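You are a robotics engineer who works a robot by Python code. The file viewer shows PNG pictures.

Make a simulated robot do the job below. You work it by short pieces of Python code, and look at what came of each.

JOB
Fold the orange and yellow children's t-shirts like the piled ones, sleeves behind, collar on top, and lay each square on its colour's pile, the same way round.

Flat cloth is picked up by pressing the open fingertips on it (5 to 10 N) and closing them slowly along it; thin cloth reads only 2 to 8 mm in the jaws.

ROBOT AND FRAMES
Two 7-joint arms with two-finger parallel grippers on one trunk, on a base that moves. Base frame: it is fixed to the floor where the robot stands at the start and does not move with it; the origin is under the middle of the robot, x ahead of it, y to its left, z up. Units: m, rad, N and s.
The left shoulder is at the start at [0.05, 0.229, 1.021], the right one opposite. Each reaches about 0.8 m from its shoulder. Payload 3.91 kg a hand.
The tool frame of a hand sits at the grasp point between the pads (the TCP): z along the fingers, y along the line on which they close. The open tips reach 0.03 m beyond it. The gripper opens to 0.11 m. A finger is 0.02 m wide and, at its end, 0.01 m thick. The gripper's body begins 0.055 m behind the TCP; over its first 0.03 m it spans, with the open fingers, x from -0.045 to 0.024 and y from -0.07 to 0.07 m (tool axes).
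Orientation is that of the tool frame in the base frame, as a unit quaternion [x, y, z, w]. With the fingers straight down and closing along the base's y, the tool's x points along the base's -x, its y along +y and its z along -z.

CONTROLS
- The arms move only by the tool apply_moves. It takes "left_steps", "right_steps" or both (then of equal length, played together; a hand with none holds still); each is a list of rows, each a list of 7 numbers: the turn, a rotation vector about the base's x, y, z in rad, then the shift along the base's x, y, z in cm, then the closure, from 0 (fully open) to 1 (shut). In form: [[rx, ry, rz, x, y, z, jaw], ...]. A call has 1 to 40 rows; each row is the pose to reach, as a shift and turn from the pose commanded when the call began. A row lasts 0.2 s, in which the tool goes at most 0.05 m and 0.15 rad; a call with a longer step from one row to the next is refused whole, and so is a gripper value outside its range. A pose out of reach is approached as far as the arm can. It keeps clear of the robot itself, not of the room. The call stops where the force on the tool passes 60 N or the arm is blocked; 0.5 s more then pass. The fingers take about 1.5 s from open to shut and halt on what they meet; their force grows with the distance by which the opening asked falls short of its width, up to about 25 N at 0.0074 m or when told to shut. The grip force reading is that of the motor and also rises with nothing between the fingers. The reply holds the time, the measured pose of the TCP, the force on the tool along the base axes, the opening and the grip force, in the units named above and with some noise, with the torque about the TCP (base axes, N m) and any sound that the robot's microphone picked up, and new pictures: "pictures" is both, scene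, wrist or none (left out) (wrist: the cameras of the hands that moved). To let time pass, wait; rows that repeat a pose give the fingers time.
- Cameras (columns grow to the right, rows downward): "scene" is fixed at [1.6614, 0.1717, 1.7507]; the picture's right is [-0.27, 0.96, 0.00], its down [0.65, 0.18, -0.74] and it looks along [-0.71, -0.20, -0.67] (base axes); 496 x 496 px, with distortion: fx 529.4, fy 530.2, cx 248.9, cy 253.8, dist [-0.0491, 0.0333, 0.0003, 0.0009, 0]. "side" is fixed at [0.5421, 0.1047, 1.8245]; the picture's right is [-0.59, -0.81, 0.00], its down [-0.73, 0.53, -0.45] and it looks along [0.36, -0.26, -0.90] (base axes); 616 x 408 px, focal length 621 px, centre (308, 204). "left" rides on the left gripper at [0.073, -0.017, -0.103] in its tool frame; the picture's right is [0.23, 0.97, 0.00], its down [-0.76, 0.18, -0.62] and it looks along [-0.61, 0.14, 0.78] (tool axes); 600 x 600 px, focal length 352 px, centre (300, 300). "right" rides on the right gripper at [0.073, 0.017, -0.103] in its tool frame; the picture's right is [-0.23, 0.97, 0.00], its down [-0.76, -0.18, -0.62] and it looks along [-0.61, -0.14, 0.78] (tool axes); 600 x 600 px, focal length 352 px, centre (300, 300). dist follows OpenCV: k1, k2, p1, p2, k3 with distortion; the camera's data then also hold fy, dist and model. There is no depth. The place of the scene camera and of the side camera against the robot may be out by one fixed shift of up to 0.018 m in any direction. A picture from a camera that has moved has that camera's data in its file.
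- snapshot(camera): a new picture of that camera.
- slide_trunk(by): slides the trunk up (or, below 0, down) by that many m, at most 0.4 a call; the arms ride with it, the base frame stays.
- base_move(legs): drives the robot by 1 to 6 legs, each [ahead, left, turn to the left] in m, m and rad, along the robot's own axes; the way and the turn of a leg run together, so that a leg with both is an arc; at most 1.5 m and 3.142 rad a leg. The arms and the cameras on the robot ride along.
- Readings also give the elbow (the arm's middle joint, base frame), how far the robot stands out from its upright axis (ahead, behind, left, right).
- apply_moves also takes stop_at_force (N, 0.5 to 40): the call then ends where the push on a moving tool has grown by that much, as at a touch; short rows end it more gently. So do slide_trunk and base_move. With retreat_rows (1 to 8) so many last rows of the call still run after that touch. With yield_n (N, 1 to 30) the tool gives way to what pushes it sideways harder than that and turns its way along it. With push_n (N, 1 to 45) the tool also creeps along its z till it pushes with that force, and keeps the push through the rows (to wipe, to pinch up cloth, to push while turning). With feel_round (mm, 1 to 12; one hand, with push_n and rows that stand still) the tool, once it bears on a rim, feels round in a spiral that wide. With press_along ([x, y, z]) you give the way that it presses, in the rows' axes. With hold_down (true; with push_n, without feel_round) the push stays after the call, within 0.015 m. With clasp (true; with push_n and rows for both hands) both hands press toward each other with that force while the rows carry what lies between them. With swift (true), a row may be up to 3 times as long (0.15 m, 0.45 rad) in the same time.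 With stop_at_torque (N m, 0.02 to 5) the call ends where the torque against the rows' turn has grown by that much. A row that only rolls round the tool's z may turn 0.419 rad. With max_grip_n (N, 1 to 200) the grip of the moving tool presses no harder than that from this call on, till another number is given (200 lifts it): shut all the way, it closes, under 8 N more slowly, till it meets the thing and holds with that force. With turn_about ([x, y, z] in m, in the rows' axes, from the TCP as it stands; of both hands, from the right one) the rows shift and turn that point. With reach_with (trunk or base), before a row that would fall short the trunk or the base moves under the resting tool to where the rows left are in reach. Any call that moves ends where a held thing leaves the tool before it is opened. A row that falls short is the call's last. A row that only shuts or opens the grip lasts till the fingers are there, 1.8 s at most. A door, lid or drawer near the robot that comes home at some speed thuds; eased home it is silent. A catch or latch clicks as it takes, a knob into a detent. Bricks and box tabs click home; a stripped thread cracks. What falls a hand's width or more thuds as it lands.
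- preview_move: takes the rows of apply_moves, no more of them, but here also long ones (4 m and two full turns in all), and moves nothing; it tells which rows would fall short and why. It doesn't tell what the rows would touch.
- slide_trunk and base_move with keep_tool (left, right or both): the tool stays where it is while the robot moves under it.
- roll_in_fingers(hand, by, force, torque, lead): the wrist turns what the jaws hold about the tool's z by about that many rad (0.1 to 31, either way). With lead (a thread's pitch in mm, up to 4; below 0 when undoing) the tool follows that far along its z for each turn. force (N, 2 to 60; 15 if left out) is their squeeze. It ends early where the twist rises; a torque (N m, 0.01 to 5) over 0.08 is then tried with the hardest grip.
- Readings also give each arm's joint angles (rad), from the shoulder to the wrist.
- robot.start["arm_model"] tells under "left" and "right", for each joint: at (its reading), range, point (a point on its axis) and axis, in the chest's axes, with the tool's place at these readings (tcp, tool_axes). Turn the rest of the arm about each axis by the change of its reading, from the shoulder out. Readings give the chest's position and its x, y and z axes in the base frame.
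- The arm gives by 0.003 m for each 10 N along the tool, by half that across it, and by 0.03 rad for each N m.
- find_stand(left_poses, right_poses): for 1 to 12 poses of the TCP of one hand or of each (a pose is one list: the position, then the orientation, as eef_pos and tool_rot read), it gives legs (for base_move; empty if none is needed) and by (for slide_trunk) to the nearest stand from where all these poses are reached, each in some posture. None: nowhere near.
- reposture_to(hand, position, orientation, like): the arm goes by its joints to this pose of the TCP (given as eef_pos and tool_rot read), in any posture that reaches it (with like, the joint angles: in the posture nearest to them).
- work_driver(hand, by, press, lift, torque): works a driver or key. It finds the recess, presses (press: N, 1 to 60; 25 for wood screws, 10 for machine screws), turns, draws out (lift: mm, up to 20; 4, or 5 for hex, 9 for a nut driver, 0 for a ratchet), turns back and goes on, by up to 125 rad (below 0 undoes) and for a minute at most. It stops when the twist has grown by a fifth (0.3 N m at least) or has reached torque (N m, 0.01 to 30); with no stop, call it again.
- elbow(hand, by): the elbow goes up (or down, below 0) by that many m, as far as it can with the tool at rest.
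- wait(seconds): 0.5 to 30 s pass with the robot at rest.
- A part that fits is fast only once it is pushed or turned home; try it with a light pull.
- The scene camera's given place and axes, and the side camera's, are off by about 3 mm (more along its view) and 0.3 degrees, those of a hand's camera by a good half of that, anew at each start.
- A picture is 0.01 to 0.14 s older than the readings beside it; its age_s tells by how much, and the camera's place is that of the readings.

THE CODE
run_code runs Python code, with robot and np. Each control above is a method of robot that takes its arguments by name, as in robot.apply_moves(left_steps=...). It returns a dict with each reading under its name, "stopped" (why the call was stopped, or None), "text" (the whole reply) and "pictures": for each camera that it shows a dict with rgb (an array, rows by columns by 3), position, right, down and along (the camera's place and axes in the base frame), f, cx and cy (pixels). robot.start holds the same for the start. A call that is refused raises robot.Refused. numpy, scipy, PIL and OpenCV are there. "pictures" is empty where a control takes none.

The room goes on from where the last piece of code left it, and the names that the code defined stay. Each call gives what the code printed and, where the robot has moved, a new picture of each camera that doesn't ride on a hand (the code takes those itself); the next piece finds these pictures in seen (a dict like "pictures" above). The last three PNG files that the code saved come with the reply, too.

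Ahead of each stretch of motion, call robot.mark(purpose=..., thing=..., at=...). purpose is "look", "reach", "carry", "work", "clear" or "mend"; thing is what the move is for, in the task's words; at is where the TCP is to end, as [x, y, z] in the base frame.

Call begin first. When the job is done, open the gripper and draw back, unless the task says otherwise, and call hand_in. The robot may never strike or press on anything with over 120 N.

Request:
begin()

```text
The code runs in /workdir/runs/start0.
t: 0.0
left_eef_pos: [0.492, 0.3004, 1.1121]
left_tool_rot: [0.0, 1.0, 0.001, 0.001]
left_force: [0.0, 0.0, 0.0]
left_moment: [0.0, 0.0, 0.0]
left_finger_gap: 0.11
left_gripper_force: 0.0
left_joint angles: [2.449, 0.642, -2.155, 1.183, -0.956, 1.834, -2.724]
left_elbow: [0.223, 0.401, 1.212]
right_eef_pos: [0.3967, -0.119, 1.0326]
right_tool_rot: [-0.003, 1.0, -0.002, -0.002]
right_force: [0.0, 0.0, 0.0]
right_moment: [0.0, 0.0, 0.0]
right_finger_gap: 0.11
right_gripper_force: 0.1
right_joint angles: [2.178, 0.595, -1.674, 1.772, -1.028, 1.712, -1.96]
right_elbow: [0.271, -0.386, 1.1719]
trunk travel left (down, up): [-0.241, 0.262]
robot x, y, heading: [0.0007, -0.0009, -0.0]
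stands out: [0.54, 0.3, 0.47, 0.45]
chest position: [0.0001, 0.0, 1.0206]
chest axes: [[1.0, 0.0, 0.0], [0.0, 1.0, 0.0], [0.0, 0.0, 1.0]]
at 0 s; pictures: scene, side
```

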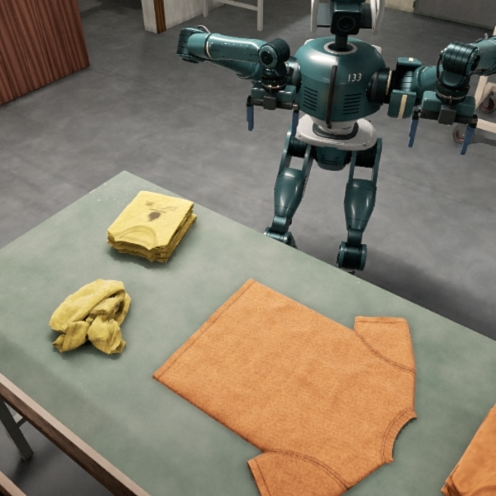

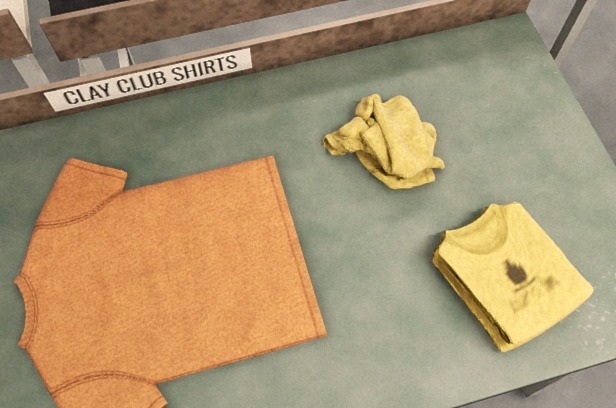

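```python
import cv2, json
from PIL import Image
print(robot.start.keys())
print(robot.start['text'])
pics=robot.start['pictures']
for k,v in pics.items():
    print(k,{a:(b if a!='rgb' else b.shape) for a,b in v.items()})
S={}
for c in ['scene','side','left','right']:
    r=robot.snapshot(camera=c)
    S[c]=r['pictures'][c]
    print(c,{a:(b if a!='rgb' else b.shape) for a,b in S[c].items()})
def up(img,s,name):
    Image.fromarray(img).resize((int(img.shape[1]*s),int(img.shape[0]*s)),Image.LANCZOS).save(name)
up(S['scene']['rgb'],2.5,'scene.png')
up(S['left']['rgb'],1.6,'left.png')
up(S['right']['rgb'],1.6,'right.png')
print(robot.start['arm_model'])
```

```text
dict_keys(['stopped', 'text', 't', 'left_eef_pos', 'left_tool_rot', 'left_force', 'left_moment', 'left_finger_gap', 'left_gripper_force', 'left_joint angles', 'left_elbow', 'right_eef_pos', 'right_tool_rot', 'right_force', 'right_moment', 'right_finger_gap', 'right_gripper_force', 'right_joint angles', 'right_elbow', 'trunk travel left (down, up)', 'robot x, y, heading', 'stands out', 'chest position', 'chest axes', 'pictures', 'arm_model'])
t: 0.0
left_eef_pos: [0.492, 0.3004, 1.1121]
left_tool_rot: [0.0, 1.0, 0.001, 0.001]
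left_force: [0.0, 0.0, 0.0]
left_moment: [0.0, 0.0, 0.0]
left_finger_gap: 0.11
left_gripper_force: 0.0
left_joint angles: [2.449, 0.642, -2.155, 1.183, -0.956, 1.834, -2.724]
left_elbow: [0.223, 0.401, 1.212]
right_eef_pos: [0.3967, -0.119, 1.0326]
right_tool_rot: [-0.003, 1.0, -0.002, -0.002]
right_force: [0.0, 0.0, 0.0]
right_moment: [0.0, 0.0, 0.0]
right_finger_gap: 0.11
right_gripper_force: 0.1
right_joint angles: [2.178, 0.595, -1.674, 1.772, -1.028, 1.712, -1.96]
right_elbow: [0.271, -0.386, 1.1719]
trunk travel left (down, up): [-0.241, 0.262]
robot x, y, heading: [0.0007, -0.0009, -0.0]
stands out: [0.54, 0.3, 0.47, 0.45]
chest position: [0.0001, 0.0, 1.0206]
chest axes: [[1.0, 0.0, 0.0], [0.0, 1.0, 0.0], [0.0, 0.0, 1.0]]
scene {'position': array([1.6614, 0.1717, 1.7507]), 'right': array([-0.2686,  0.9633,  0.    ]), 'down': array([ 0.6481,  0.1807, -0.7398]), 'along': array([-0.7126, -0.1987, -0.6728]), 'f': 529.4, 'cx': 248.9, 'cy': 253.8, 'fy': 530.2, 'dist': array([-0.0491,  0.0333,  0.0003,  0.0009,  0.    ]), 'model': 'radial', 'age_s': 0.031, 'rgb': (496, 496, 3)}
right {'position': array([ 0.3239, -0.1011,  1.1376]), 'right': array([ 0.2212,  0.9752, -0.0039]), 'down': array([ 0.7644, -0.1708,  0.6216]), 'along': array([ 0.6055, -0.1405, -0.7833]), 'f': 352.3, 'cx': 300.0, 'cy': 300.0, 'age_s': 0.056, 'rgb': (600, 600, 3)}
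left {'position': array([0.4202, 0.2828, 1.2153]), 'right': array([-0.2276,  0.9738,  0.0023]), 'down': array([0.76  , 0.1762, 0.6256]), 'along': array([ 0.6088,  0.1441, -0.7801]), 'f': 352.3, 'cx': 300.0, 'cy': 300.0, 'age_s': 0.025, 'rgb': (600, 600, 3)}
side {'position': array([0.5421, 0.1047, 1.8245]), 'right': array([-0.5869, -0.8096,  0.    ]), 'down': array([-0.7251,  0.5256, -0.445 ]), 'along': array([ 0.3603, -0.2612, -0.8955]), 'f': 620.9, 'cx': 308.0, 'cy': 204.0, 'age_s': 0.027, 'rgb': (408, 616, 3)}
scene {'position': array([1.6614, 0.1717, 1.7507]), 'right': array([-0.2686,  0.9633,  0.    ]), 'down': array([ 0.6481,  0.1807, -0.7398]), 'along': array([-0.7126, -0.1987, -0.6728]), 'f': 529.4, 'cx': 248.9, 'cy': 253.8, 'fy': 530.2, 'dist': array([-0.0491,  0.0333,  0.0003,  0.0009,  0.    ]), 'model': 'radial', 'age_s': 0.031, 'rgb': (496, 496, 3)}
side {'position': array([0.5421, 0.1047, 1.8245]), 'right': array([-0.5869, -0.8096,  0.    ]), 'down': array([-0.7251,  0.5256, -0.445 ]), 'along': array([ 0.3603, -0.2612, -0.8955]), 'f': 620.9, 'cx': 308.0, 'cy': 204.0, 'age_s': 0.027, 'rgb': (408, 616, 3)}
left {'position': array([0.4202, 0.2828, 1.2153]), 'right': array([-0.2276,  0.9738,  0.0023]), 'down': array([0.76  , 0.1762, 0.6256]), 'along': array([ 0.6088,  0.1441, -0.7801]), 'f': 352.3, 'cx': 300.0, 'cy': 300.0, 'age_s': 0.025, 'rgb': (600, 600, 3)}
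right {'position': array([ 0.3239, -0.1011,  1.1376]), 'right': array([ 0.2212,  0.9752, -0.0039]), 'down': array([ 0.7644, -0.1708,  0.6216]), 'along': array([ 0.6055, -0.1405, -0.7833]), 'f': 352.3, 'cx': 300.0, 'cy': 300.0, 'age_s': 0.056, 'rgb': (600, 600, 3)}
{'left': {'at': [2.44922, 0.64246, -2.15618, 1.18403, -0.95644, 1.83486, -2.72394], 'range': [[-1.15192, 2.96706], [-0.40143, 2.56563], [-2.56563, 2.56563], [0.03491, 2.51327], [-2.86234, 2.86234], [-2.00713, 2.00713], [-3.00197, 3.00197]], 'point': [[0.05, 0.1646, 0.0], [0.05, 0.229, 0.0], [0.0975, 0.2847, 0.0573], [0.2233, 0.4014, 0.1917], [0.3118, 0.3799, 0.228], [0.4917, 0.2999, 0.2814], [0.4919, 0.3001, 0.2264]], 'axis': [[0.0, -1.0, 0.0], [-0.7697, 0.0, 0.6384], [-0.5111, -0.5992, -0.6163], [0.4302, 0.4424, -0.7869], [-0.8819, 0.392, -0.2618], [0.4054, 0.9141, 0.0031], [-0.002, -0.0025, 1.0]], 'slides': [False, False, False, False, False, False, False], 'tcp': [0.4921, 0.3004, 0.0914], 'tool_axes': [[-1.0, -0.0003, -0.002], [-0.0003, 1.0, 0.0025], [0.002, 0.0025, -1.0]]}, 'right': {'at': [2.17835, 0.59498, -1.67307, 1.77168, -1.02817, 1.71147, -1.95931], 'range': [[-1.15192, 2.96706], [-0.40143, 2.56563], [-2.56563, 2.56563], [0.03491, 2.51327], [-2.86234, 2.86234], [-2.00713, 2.00713], [-3.00197, 3.00197]], 'point': [[0.05, -0.1646, 0.0], [0.05, -0.229, 0.0], [0.1132, -0.2811, 0.044], [0.2711, -0.3863, 0.1512], [0.322, -0.3057, 0.1745], [0.3975, -0.1183, 0.2021], [0.3973, -0.1185, 0.1471]], 'axis': [[0.0, -1.0, 0.0], [0.5709, 0.0, -0.821], [0.6799, -0.5605, 0.4728], [-0.5209, 0.0846, 0.8494], [0.37, 0.9191, 0.1354], [-0.9277, 0.3733, 0.0018], [-0.0035, -0.0037, -1.0]], 'slides': [False, False, False, False, False, False, False], 'tcp': [0.3968, -0.119, 0.0121], 'tool_axes': [[-1.0, -0.0061, 0.0035], [-0.0061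, 1.0, -0.0037], [-0.0035, -0.0037, -1.0]]}}
at 0 s; pictures: scene.png, left.png, right.png
```

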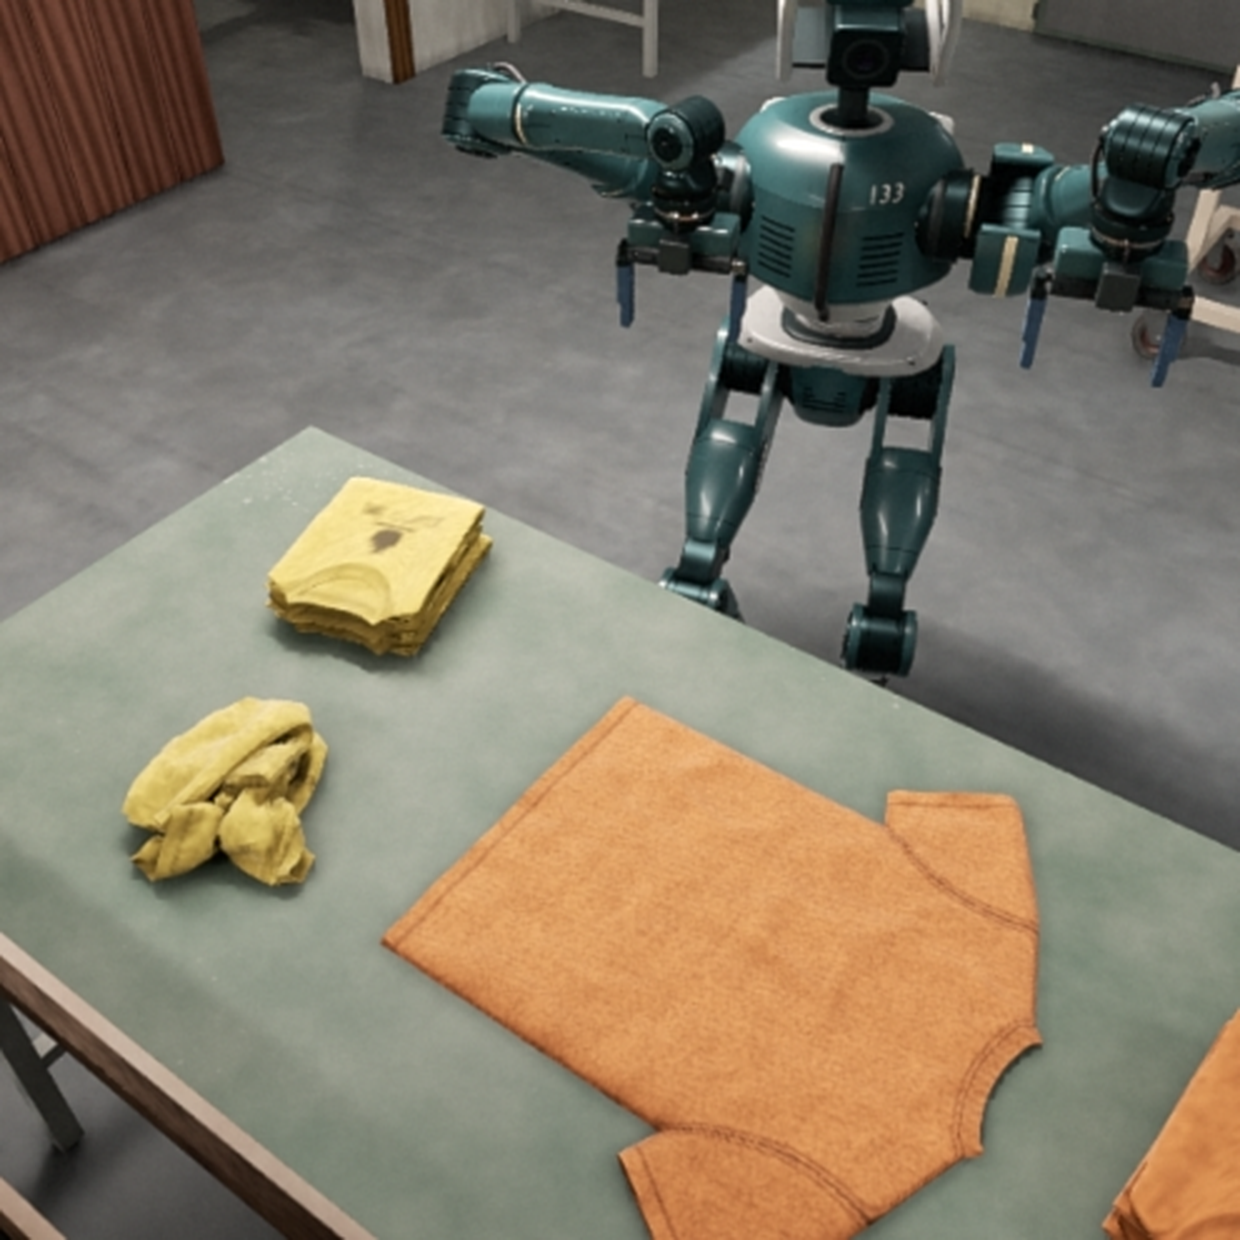

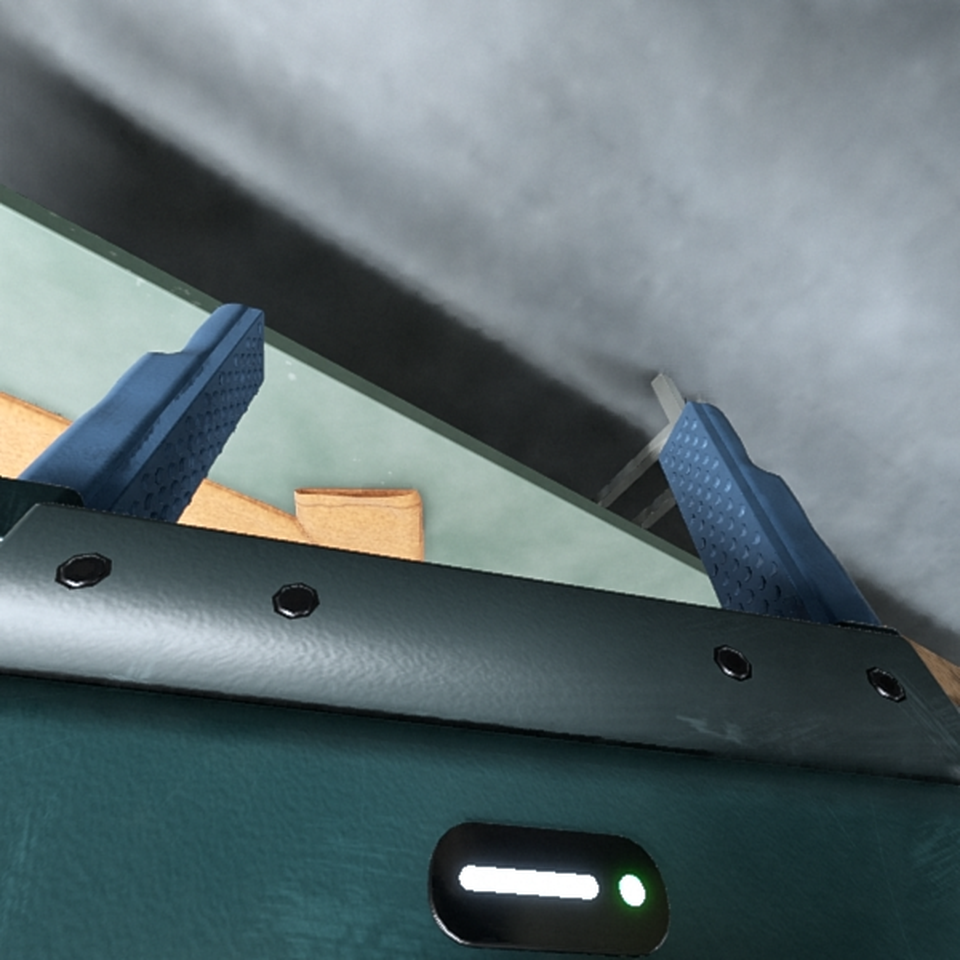

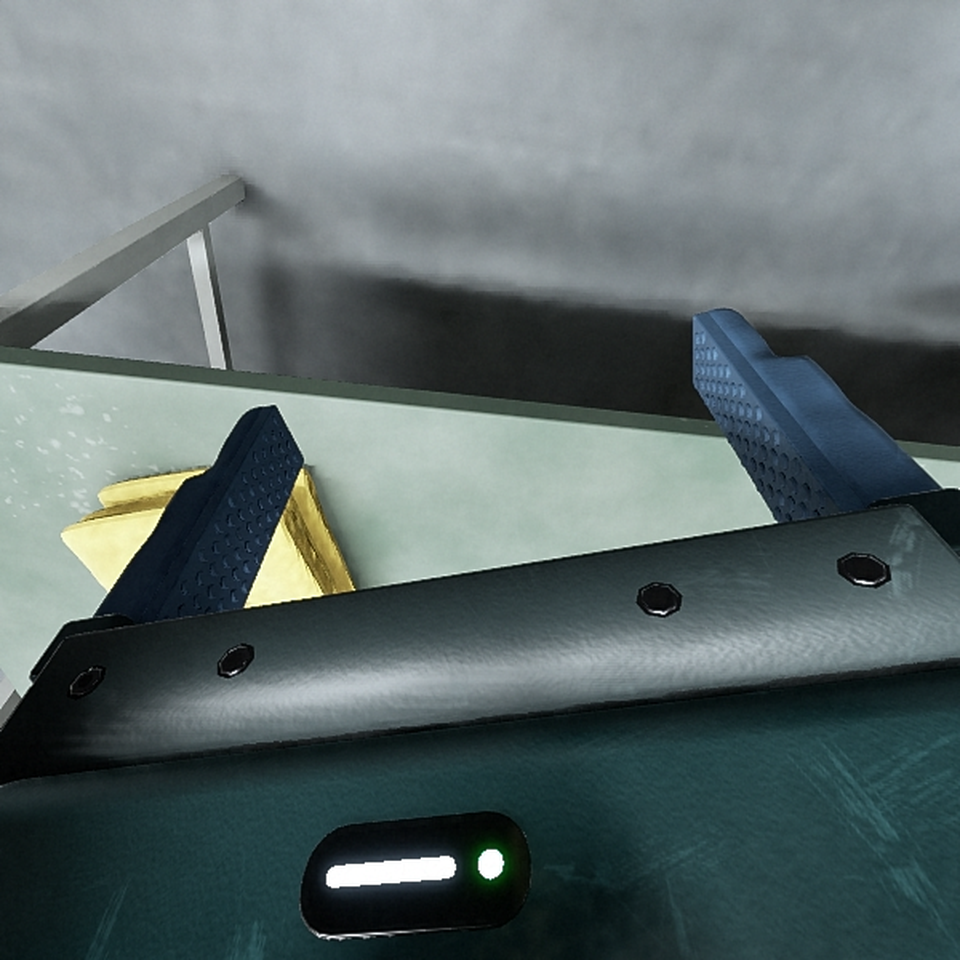

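```python
def K_of(p):
    return np.array([[p['f'],0,p['cx']],[0,p.get('fy',p['f']),p['cy']],[0,0,1.]])
def R_of(p):
    return np.array([p['right'],p['down'],p['along']])
def ray(p,uv):
    uv=np.array(uv,float).reshape(-1,1,2)
    d=p.get('dist',None)
    n=cv2.undistortPoints(uv,K_of(p),np.array(d) if d is not None else None).reshape(-1,2)
    v=np.c_[n,np.ones(len(n))]@R_of(p)
    return v/np.linalg.norm(v,axis=1,keepdims=True)
def onz(p,uv,z):
    v=ray(p,uv); o=np.array(p['position'])
    r=o+v*((z-o[2])/v[:,2])[:,None]
    return r[0] if len(r)==1 else r
def proj(p,X):
    X=np.array(X,float).reshape(-1,3)
    c=(X-np.array(p['position']))@R_of(p).T
    x=c[:,0]/c[:,2]; y=c[:,1]/c[:,2]
    d=p.get('dist',None)
    if d is not None:
        r2=x*x+y*y; k=1+d[0]*r2+d[1]*r2*r2+d[4]*r2**3
        x,y=x*k+2*d[2]*x*y+d[3]*(r2+2*x*x), y*k+d[2]*(r2+2*y*y)+2*d[3]*x*y
    uv=np.c_[p['f']*x+p['cx'],p.get('fy',p['f'])*y+p['cy']]
    uv[c[:,2]<=0.01]=-1e4
    return uv
def tri(obs):
    A=np.zeros((3,3));b=np.zeros(3)
    for p,uv in obs:
        v=ray(p,uv)[0];M=np.eye(3)-np.outer(v,v);A+=M;b+=M@np.array(p['position'])
    X=np.linalg.solve(A,b)
    return X,[np.round(proj(p,X)[0]-np.array(uv),1) for p,uv in obs]
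sc,sd=S['scene'],S['side']
print(tri([(sc,(250.5,278.5)),(sd,(326,335.5))]))
print(tri([(sc,(152.5,376.5)),(sd,(273.5,155.5))]))
print(tri([(sc,(248,462)),(sd,(127.5,173))]))
print(tri([(sc,(416,417.5)),(sd,(19.5,346))]))
print(tri([(sc,(392,461.5)),(sd,(14,280))]))
print('yellow pile')
print(tri([(sc,(141,191)),(sd,(594,289))]))
print(tri([(sc,(193.5,202.5)),(sd,(511,343))]))
print(tri([(sc,(154,215)),(sd,(516,272))]))
up(sd['rgb'],2.2,'side.png')
```

```text
(array([ 0.73954408, -0.07828867,  0.79609036]), [array([1.1, 0.3]), array([ 1.3, -1.2])])
(array([ 1.08060863, -0.2043641 ,  0.79390218]), [array([0.4, 0.2]), array([ 0.4, -0.4])])
(array([1.21023916, 0.04365915, 0.79559378]), [array([-0.2, -0. ]), array([-0.1,  0.1])])
(array([1.02663131, 0.34727602, 0.79002521]), [array([0.7, 0.1]), array([ 0.8, -0.5])])
(array([1.13715115, 0.30608105, 0.79563544]), [array([0.3, 0. ]), array([ 0.3, -0.2])])
yellow pile
(array([ 0.53271962, -0.4682598 ,  0.8517056 ]), [array([0.3, 0.2]), array([ 0.4, -0.4])])
(array([ 0.54835873, -0.29724755,  0.85418353]), [array([1.2, 0.5]), array([ 1.6, -1.6])])
(array([ 0.62898103, -0.38539307,  0.85311058]), [array([0.5, 0.2]), array([ 0.6, -0.6])])
at 0 s; pictures: side.png
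```

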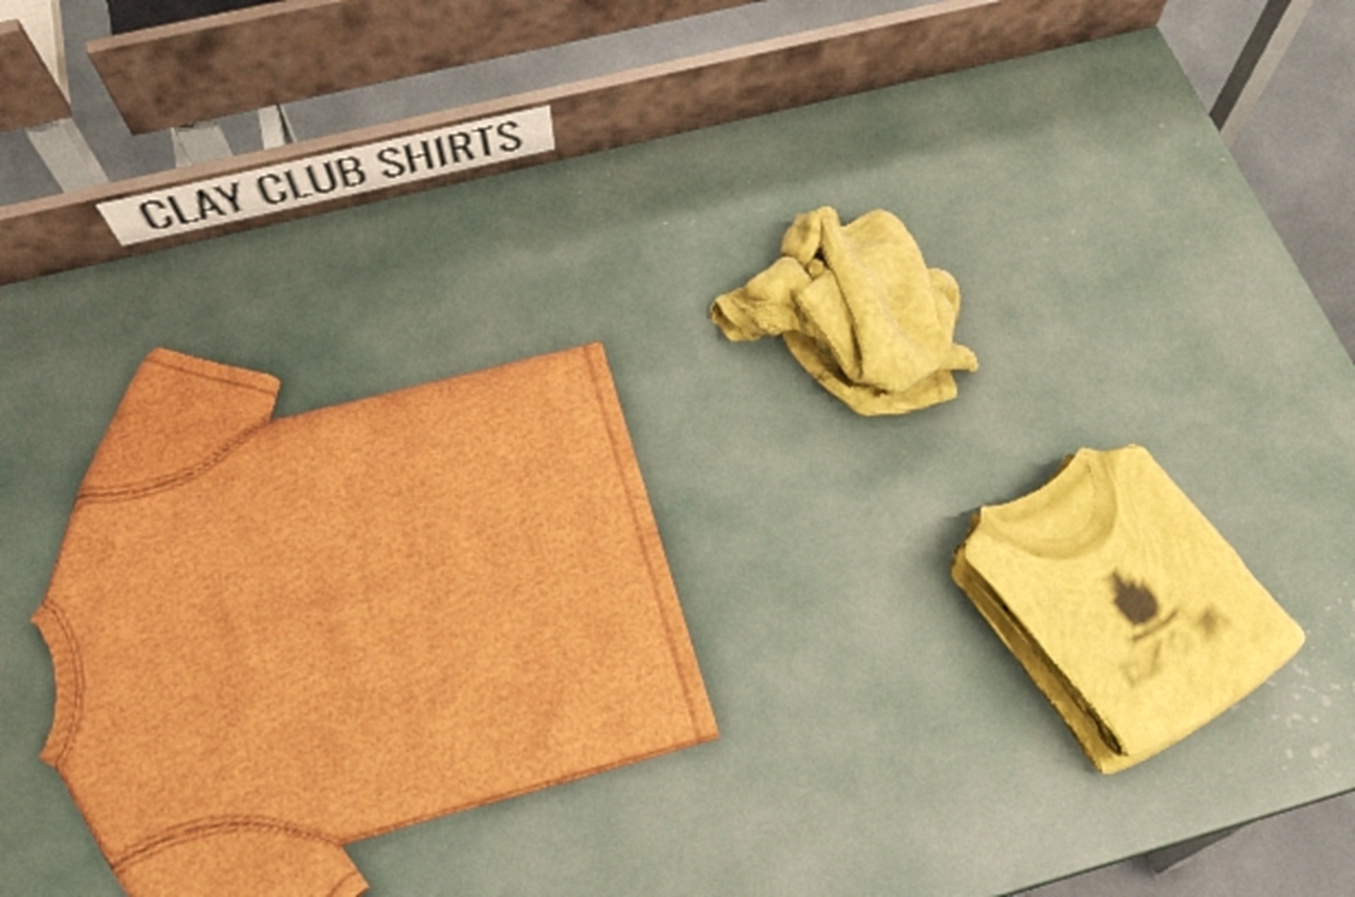

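```python
ZT=0.79
for n,uv in dict(corner=(124.5,170.5),nearL=(496,341),edgeR=(0,249)).items(): print(n,onz(sc,uv,ZT))
for n,uv in dict(n1=(455,407),n2=(616,359),farR=(526,12),farL=(0,130),r=(616,168)).items(): print(n,onz(sd,uv,ZT))
a=onz(sc,(124.5,170.5),ZT);b=onz(sc,(496,341),ZT);d=b-a;print(np.degrees(np.arctan2(d[1],d[0])))
a=onz(sd,(526,12),ZT);b=onz(sd,(0,130),ZT);d=b-a;print(np.degrees(np.arctan2(d[1],d[0])))
print(onz(S['left'],[(0,128),(440,356)],ZT),onz(S['right'],[(0,227),(599,287)],ZT))
```

```text
corner [ 0.36308042 -0.6137408   0.79      ]
nearL [0.77799345 0.51571217 0.79      ]
edgeR [ 0.80897204 -0.77770967  0.79      ]
n1 [ 0.52647996 -0.17458095  0.79      ]
n2 [ 0.42715226 -0.44163627  0.79      ]
farR [ 1.05868454 -0.861675    0.79      ]
farL [1.44814317 0.20018927 0.79      ]
r [ 0.67438034 -0.71995112  0.79      ]
69.82881318812215
69.8585409610589
[[ 0.5889782  -0.01878895  0.79      ]
 [ 0.82010814  0.63260671  0.79      ]] [[ 0.42286816 -0.45893416  0.79      ]
 [ 0.65238438  0.19665628  0.79      ]]
at 0 s; pictures: none, as the robot has not moved
```

```python
TH=np.radians(-20.15)
EA=np.array([np.cos(TH),np.sin(TH),0]);EL=np.array([-np.sin(TH),np.cos(TH),0]);EZ=np.array([0,0,1.])
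RT=np.c_[EA,EL,EZ]
def W(a,l=None,z=None):
    v=np.array(a if l is None else [a,l,z],float); return v@RT.T
def T(X): return np.array(X,float)@RT
def ortho(p,z=ZT,ar=(0.5,1.35),lr=(-0.5,1.1),s=900,grid=0.1,pts=None):
    H=int((ar[1]-ar[0])*s);Wd=int((lr[1]-lr[0])*s)
    aa=ar[1]-(np.arange(H)+.5)/s; ll=lr[1]-(np.arange(Wd)+.5)/s
    A,L=np.meshgrid(aa,ll,indexing='ij')
    X=W(np.c_[A.ravel(),L.ravel(),np.full(A.size,z)])
    uv=proj(p,X).astype(np.float32).reshape(H,Wd,2)-0.5
    im=cv2.remap(np.ascontiguousarray(p['rgb']),uv[...,0],uv[...,1],cv2.INTER_CUBIC)
    if grid:
        ov=im.copy()
        for a in np.arange(np.ceil(ar[0]/grid)*grid,ar[1],grid):
            y=int((ar[1]-a)*s);cv2.line(ov,(0,y),(Wd,y),(255,255,255),1)
        for l in np.arange(np.ceil(lr[0]/grid)*grid,lr[1],grid):
            x=int((lr[1]-l)*s);cv2.line(ov,(x,0),(x,H),(255,255,255),1)
        im=cv2.addWeighted(im,.7,ov,.3,0)
        for a in np.arange(np.ceil(ar[0]/grid)*grid,ar[1],grid):
            y=int((ar[1]-a)*s);cv2.putText(im,'%.2f'%a,(2,y-2),0,0.45,(0,255,255),1)
        for l in np.arange(np.ceil(lr[0]/grid)*grid,lr[1],grid):
            x=int((lr[1]-l)*s);cv2.putText(im,'%.2f'%l,(x+2,12),0,0.45,(0,255,255),1)
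    if pts is not None:
        for q in pts: cv2.circle(im,(int((lr[1]-q[1])*s),int((ar[1]-q[0])*s)),4,(255,0,0),1)
    return im
def save(im,n): Image.fromarray(im).save(n)
save(ortho(sc),'o1.png');save(ortho(sd),'o2.png')
save(np.hstack([ortho(sc,0.853,(0.58,0.9),(-0.4,-0.04),2000,0.05),ortho(sd,0.853,(0.58,0.9),(-0.4,-0.04),2000,0.05)]),'o3.png')
```

```text
at 0 s; pictures: o1.png, o2.png, o3.png
```

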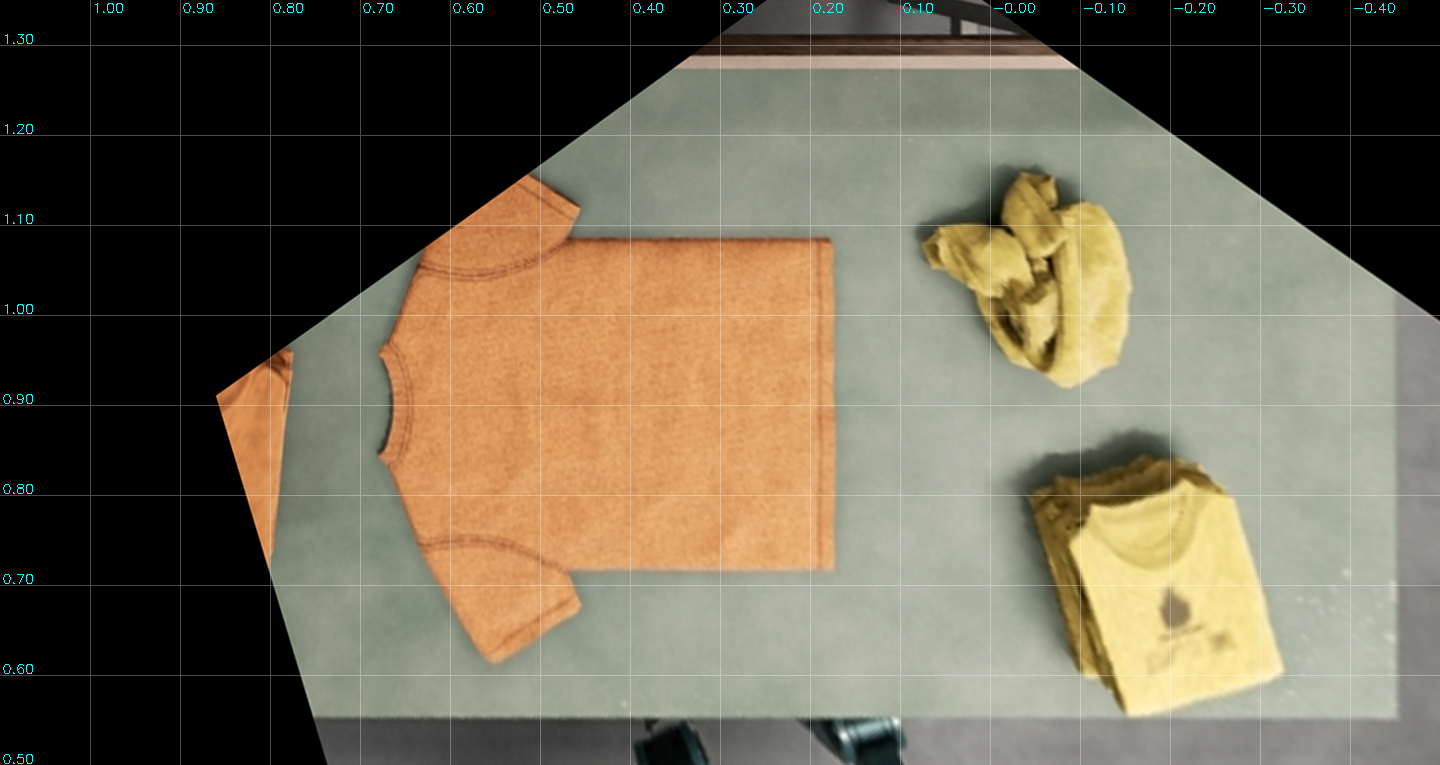

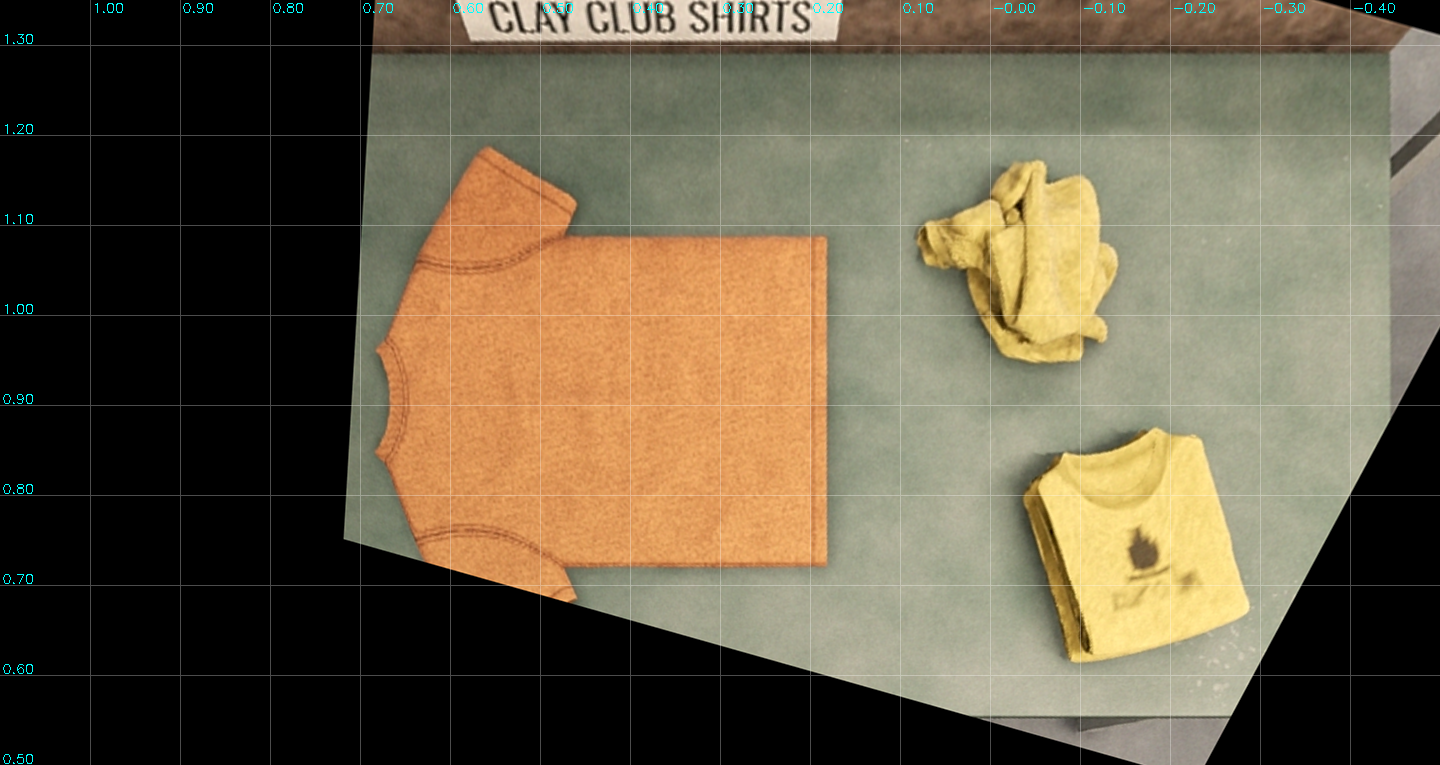

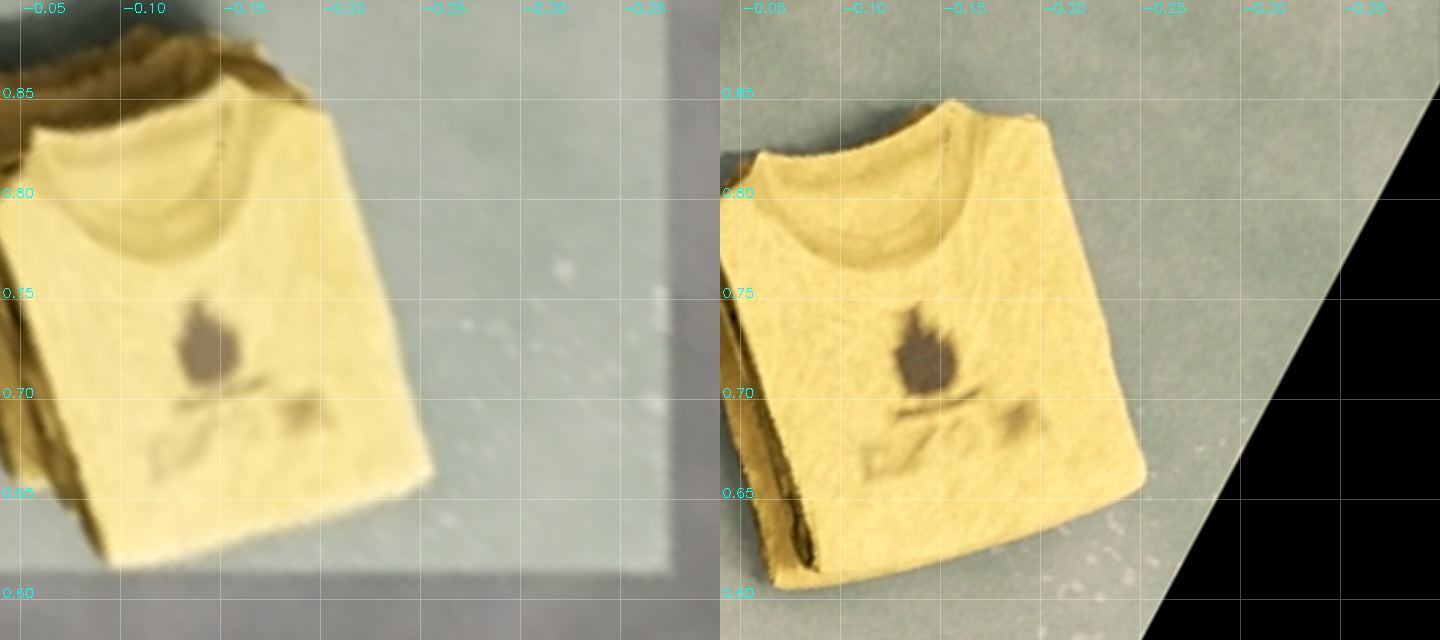

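```python
import time
from scipy.spatial.transform import Rotation as Rot
R0=Rot.from_quat([0,1,0,0])
RTr=Rot.from_matrix(RT)
def ori(yaw=0,tilt=0,roll=0):
    # table frame: yaw about z (deg); tilt>0: fingertips lean toward tool-forward (+a at yaw 0); roll about forward axis
    return RTr*Rot.from_euler('z',yaw,degrees=True)*Rot.from_euler('y',-tilt,degrees=True)*Rot.from_euler('x',roll,degrees=True)*R0
def pose(a,l,z,*o): return list(W(a,l,z))+list(ori(*o).as_quat())
for a in [0.9,1.0,1.05,1.1,1.15]:
  for tilt in [0,30]:
    r=robot.find_stand(left_poses=[pose(a,0.55,0.82,0,tilt)],right_poses=[pose(a,0.2,0.82,0,tilt)])
    print(a,tilt,r['text'])
    if r.get('legs'):
        x=np.zeros(3);h=0
        for lg in r['legs']:
            x[:2]+=Rot.from_euler('z',h).apply([lg[0],lg[1],0])[:2];h+=lg[2]
        print('   ->',T(x),np.degrees(h))
up(sc['rgb'][0:300,230:440],4,'rob.png')
```

```text
0.9 0 legs: [[0.45, 0.0, 0.0], [0.0, 0.0, -0.262]]
by: 0.0
   -> [0.4224573  0.15501559 0.        ] -15.01149423242757
0.9 30 legs: [[0.45, 0.15, 0.0]]
by: 0.0
   -> [0.37078544 0.29583468 0.        ] 0.0
1.0 0 legs: [[0.525, 0.225, 0.0], [0.0, 0.0, -0.262]]
by: 0.0
   -> [0.41535905 0.39208016 0.        ] -15.01149423242757
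1.0 30 legs: [[0.45, 0.075, 0.0], [0.0, 0.0, -0.262]]
by: 0.0
   -> [0.39662137 0.22542513 0.        ] -15.01149423242757
1.05 0 legs: None
by: None
1.05 30 legs: [[0.525, 0.225, 0.0], [0.0, 0.0, -0.262]]
by: 0.0
   -> [0.41535905 0.39208016 0.        ] -15.01149423242757
1.1 0 legs: None
by: None
1.1 30 legs: [[0.525, 0.225, 0.0], [0.0, 0.0, -0.262]]
by: 0.0
   -> [0.41535905 0.39208016 0.        ] -15.01149423242757
1.15 0 legs: None
by: None
1.15 30 legs: None
by: None
at 0 s; pictures: scene, side, rob.png
```

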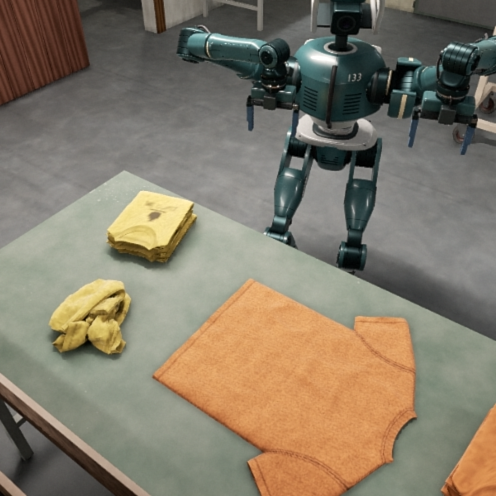

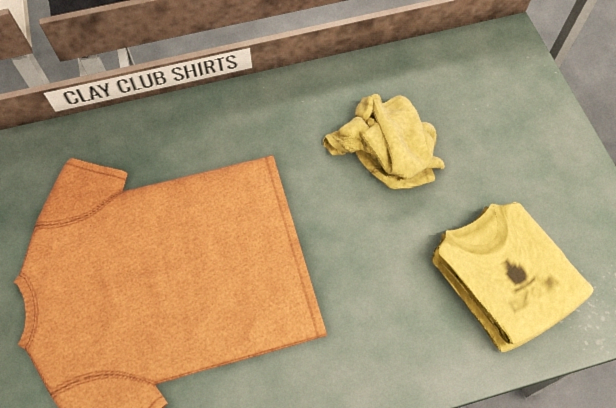

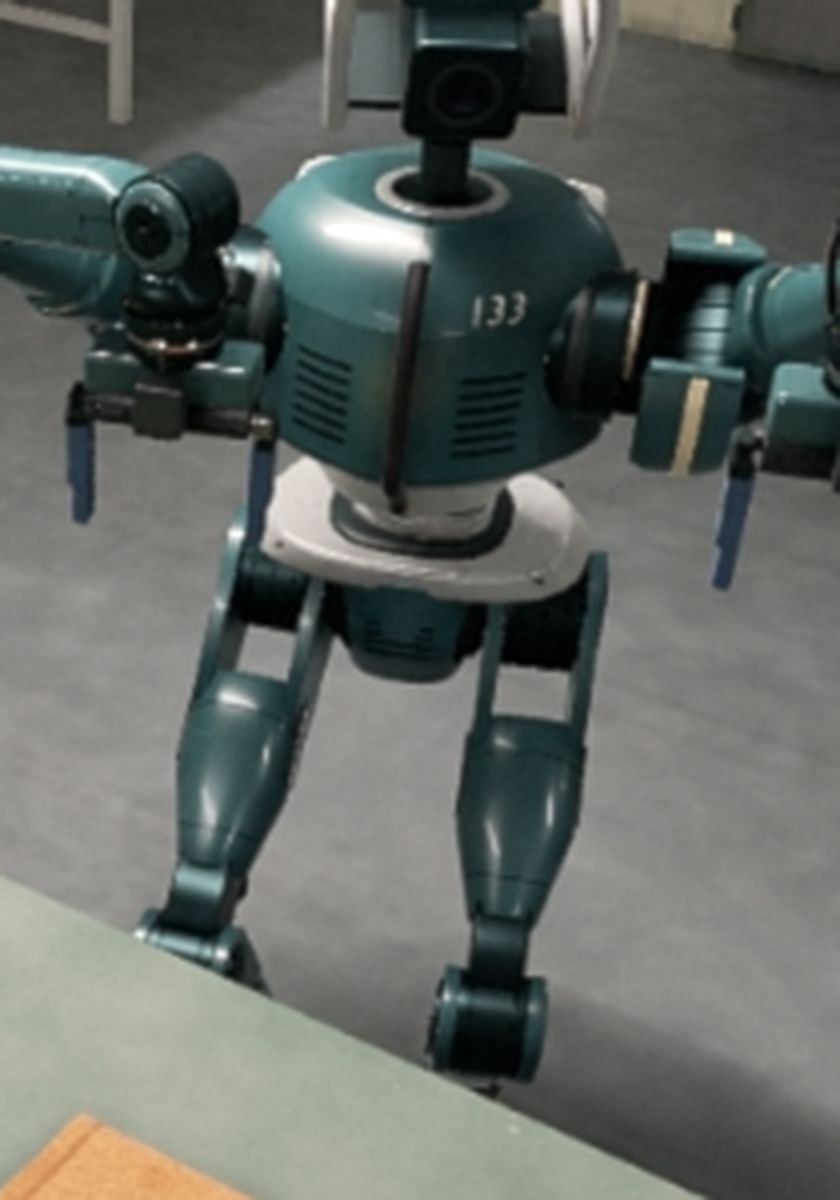

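```python
from scipy.optimize import least_squares
AM=robot.start['arm_model']
def fk(h,q,full=False):
    m=AM[h];Rm=np.eye(3);t=np.zeros(3);pts=[]
    for i in range(7):
        p=np.array(m['point'][i]);ax=np.array(m['axis'][i]);ax=ax/np.linalg.norm(ax)
        pts.append(Rm@p+t)
        Ri=Rot.from_rotvec(ax*(q[i]-m['at'][i])).as_matrix()
        t=Rm@(p-Ri@p)+t;Rm=Rm@Ri
    P=Rm@np.array(m['tcp'])+t;Rr=Rm@np.array(m['tool_axes']).T
    return (P,Rr,np.array(pts)) if full else (P,Rr)
def ik(h,pT,o,stand,q0=None,tries=1):
    # stand=(a,l,heading deg rel. table, chest z)
    Rb=(RTr*Rot.from_euler('z',stand[2],degrees=True)).as_matrix();cb=W(stand[0],stand[1],stand[3])
    p=Rb.T@(W(pT)-cb);Rd=Rb.T@o.as_matrix()
    rg=np.array(AM[h]['range']);best=None
    qn=np.array(AM[h]['at']) if q0 is None else np.array(q0)
    for k in range(tries):
        qi=np.clip(qn+(np.random.randn(7)*0.7 if k else 0),rg[:,0]+.04,rg[:,1]-.04)
        def f(q):
            P,Rr=fk(h,q);return np.r_[(P-p)*10,Rot.from_matrix(Rr@Rd.T).as_rotvec()*2,0.003*(q-qn)]
        s=least_squares(f,qi,bounds=(rg[:,0]+.03,rg[:,1]-.03),max_nfev=60)
        if best is None or s.cost<best.cost: best=s
        if np.linalg.norm(s.fun[:6])<0.01: break
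    P,Rr,pts=fk(h,best.x,True)
    return np.linalg.norm(best.fun[:3])/10,np.linalg.norm(best.fun[3:6])/2,best.x,T(Rb@pts[3]+cb)
def show(h,p,o,st,**k):
    e,er,q,el=ik(h,p,ori(*o),st,**k);print(h,p,o,st,'err %.3f %.2f'%(e,er),np.round(q,2),'elbow',np.round(el,2))
for st in [(0.40,0.39,0,1.02),(0.40,0.39,0,1.10),(0.32,0.39,0,1.10)]:
    show('left',(0.655,0.53,0.82),(0,0),st);show('right',(0.735,0.2,0.82),(0,0),st)
    show('left',(0.95,0.53,0.83),(0,20),st);show('right',(0.87,0.2,0.83),(0,20),st)
    show('left',(1.13,0.53,0.815),(0,35),st);show('right',(1.06,0.2,0.815),(0,30),st)
    show('left',(1.12,0.53,0.81),(0,45),st)
    print()
```

```text
left (0.655, 0.53, 0.82) (0, 0) (0.4, 0.39, 0, 1.02) err 0.006 0.03 [ 2.25  0.58 -2.28  2.48 -1.39  0.98 -1.5 ] elbow [0.67 0.77 1.18]
right (0.735, 0.2, 0.82) (0, 0) (0.4, 0.39, 0, 1.02) err 0.000 0.00 [ 1.87  0.94 -1.94  2.29 -1.52  1.36 -1.83] elbow [ 0.64 -0.08  1.07]
left (0.95, 0.53, 0.83) (0, 20) (0.4, 0.39, 0, 1.02) err 0.000 0.00 [ 1.99  0.48 -2.19  1.65 -1.55  0.98 -2.  ] elbow [0.71 0.75 1.12]
right (0.87, 0.2, 0.83) (0, 20) (0.4, 0.39, 0, 1.02) err 0.000 0.00 [ 1.85  0.84 -1.94  2.02 -1.81  1.22 -1.91] elbow [ 0.66 -0.06  1.07]
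left (1.13, 0.53, 0.815) (0, 35) (0.4, 0.39, 0, 1.02) err 0.000 0.00 [ 1.73  0.14 -2.27  0.77 -1.35  0.73 -2.44] elbow [0.76 0.65 1.06]
right (1.06, 0.2, 0.815) (0, 30) (0.4, 0.39, 0, 1.02) err 0.000 0.00 [ 1.73  0.5  -1.98  1.25 -1.74  0.92 -2.26] elbow [0.73 0.03 1.06]
left (1.12, 0.53, 0.81) (0, 45) (0.4, 0.39, 0, 1.02) err 0.000 0.00 [ 1.72  0.26 -2.18  1.05 -1.91  0.65 -1.98] elbow [0.75 0.68 1.05]

left (0.655, 0.53, 0.82) (0, 0) (0.4, 0.39, 0, 1.1) err 0.000 0.00 [ 1.71  0.7  -2.12  2.46 -1.87  1.2  -1.35] elbow [0.7  0.81 1.12]
right (0.735, 0.2, 0.82) (0, 0) (0.4, 0.39, 0, 1.1) err 0.000 0.00 [ 1.68  0.9  -2.04  2.24 -1.76  1.23 -1.78] elbow [ 0.66 -0.07  1.11]
left (0.95, 0.53, 0.83) (0, 20) (0.4, 0.39, 0, 1.1) err 0.000 0.00 [ 1.8   0.46 -2.2   1.6  -1.73  0.9  -1.91] elbow [0.73 0.74 1.15]
right (0.87, 0.2, 0.83) (0, 20) (0.4, 0.39, 0, 1.1) err 0.000 0.00 [ 1.67  0.81 -2.    1.98 -2.01  1.1  -1.83] elbow [ 0.68 -0.05  1.11]
left (1.13, 0.53, 0.815) (0, 35) (0.4, 0.39, 0, 1.1) err 0.000 0.00 [ 1.56  0.08 -2.31  0.63 -1.35  0.62 -2.45] elbow [0.76 0.63 1.08]
right (1.06, 0.2, 0.815) (0, 30) (0.4, 0.39, 0, 1.1) err 0.000 0.00 [ 1.59  0.45 -2.03  1.17 -1.83  0.79 -2.2 ] elbow [0.74 0.04 1.1 ]
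left (1.12, 0.53, 0.81) (0, 45) (0.4, 0.39, 0, 1.1) err 0.000 0.00 [ 1.54  0.21 -2.18  0.92 -2.05  0.57 -1.9 ] elbow [0.76 0.67 1.08]

left (0.655, 0.53, 0.82) (0, 0) (0.32, 0.39, 0, 1.1) err 0.000 0.00 [ 1.82  0.65 -2.19  2.2  -1.68  1.08 -1.62] elbow [0.62 0.79 1.15]
right (0.735, 0.2, 0.82) (0, 0) (0.32, 0.39, 0, 1.1) err 0.000 0.00 [ 1.69  0.79 -2.02  1.94 -1.62  1.2  -2.  ] elbow [ 0.6  -0.05  1.12]
left (0.95, 0.53, 0.83) (0, 20) (0.32, 0.39, 0, 1.1) err 0.000 0.00 [ 1.75  0.28 -2.26  1.17 -1.42  0.83 -2.26] elbow [0.67 0.69 1.14]
right (0.87, 0.2, 0.83) (0, 20) (0.32, 0.39, 0, 1.1) err 0.000 0.00 [ 1.67  0.66 -2.01  1.64 -1.84  1.01 -2.04] elbow [ 0.63 -0.01  1.12]
left (1.13, 0.53, 0.815) (0, 35) (0.32, 0.39, 0, 1.1) err 0.044 0.12 [ 1.39 -0.08 -2.29  0.13 -1.08  0.59 -2.85] elbow [0.67 0.58 1.03]
right (1.06, 0.2, 0.815) (0, 30) (0.32, 0.39, 0, 1.1) err 0.000 0.00 [ 1.43  0.09 -1.95  0.33 -1.4   0.81 -2.84] elbow [0.68 0.15 1.05]
left (1.12, 0.53, 0.81) (0, 45) (0.32, 0.39, 0, 1.1) err 0.025 0.05 [ 1.35 -0.09 -2.27  0.13 -1.22  0.46 -2.74] elbow [0.67 0.58 1.02]
at 0 s; pictures: none, as the robot has not moved
```

```python
LAST=robot.start
def base_now():
    x,y,h=LAST['robot x, y, heading'];t=T([x,y,0]);return np.array([t[0],t[1],np.degrees(h-TH)])
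def leg_to(a,l,hd=0):
    x,y,h=LAST['robot x, y, heading'];d=W(a,l,0)-np.array([x,y,0]);dh=np.radians(hd)+TH-h
    v=Rot.from_euler('z',-(h+dh/2)).apply(d)/np.sinc(dh/2/np.pi)
    return [float(v[0]),float(v[1]),float(dh)]
def st(r=None):
    r=r or LAST
    print('t',r['t'],'stopped',r['stopped'],'base',np.round(base_now(),3),'chest z',r['chest position'][2])
    for h in ['left','right']:
        print(' ',h,np.round(T(r[h+'_eef_pos']),4),'F',np.round(T(r[h+'_force']),1),'gap',r[h+'_finger_gap'],'gf',r[h+'_gripper_force'],'q',np.round(r[h+'_joint angles'],2))
def snap(c): return robot.snapshot(camera=c)['pictures'][c]
robot.mark(purpose='reach',thing='orange t-shirt',at=list(W(0.74,0.69,1.11)))
LAST=robot.base_move(legs=[leg_to(0.25,0.39,0)])
st();print(LAST['text'])
L1=snap('left');R1=snap('right')
up(L1['rgb'],1.6,'left.png');up(R1['rgb'],1.6,'right.png')
save(ortho(L1,0.85,(0.6,1.1),(0.6,1.15),1600,0.05),'o1.png')
```

```text
t 3.7 stopped None base [ 0.248  0.395 -0.419] chest z 1.0206
  left [0.7424 0.6896 1.1125] F [-0.6 -0.3 -0.2] gap 0.11 gf 0.1 q [ 2.45  0.64 -2.15  1.18 -0.96  1.83 -2.72]
  right [0.6441 0.2713 1.0329] F [-0.2 -0.3  0. ] gap 0.11 gf 0.0 q [ 2.18  0.6  -1.67  1.77 -1.03  1.71 -1.96]
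t: 3.7
left_eef_pos: [0.9345, 0.3917, 1.1125]
left_tool_rot: [0.179, 0.984, 0.001, 0.001]
left_force: [-0.7, -0.1, -0.2]
left_moment: [0.0, -0.08, 0.01]
left_finger_gap: 0.11
left_gripper_force: 0.1
left_joint angles: [2.449, 0.642, -2.155, 1.183, -0.956, 1.834, -2.724]
left_elbow: [0.719, 0.5809, 1.2119]
right_eef_pos: [0.6981, 0.0328, 1.0329]
right_tool_rot: [0.175, 0.984, -0.001, -0.002]
right_force: [-0.3, -0.2, 0.0]
right_moment: [0.03, -0.03, 0.0]
right_finger_gap: 0.11
right_gripper_force: 0.0
right_joint angles: [2.178, 0.595, -1.674, 1.772, -1.028, 1.712, -1.96]
right_elbow: [0.4871, -0.1731, 1.1721]
trunk travel left (down, up): [-0.241, 0.262]
robot x, y, heading: [0.3686, 0.2856, -0.359]
stands out: [0.54, 0.3, 0.47, 0.45]
chest position: [0.3684, 0.2835, 1.0206]
chest axes: [[0.9363, -0.3513, 0.0003], [0.3513, 0.9363, 0.0004], [-0.0004, -0.0003, 1.0]]
at 4 s; pictures: scene, side, left.png, right.png, o1.png
```

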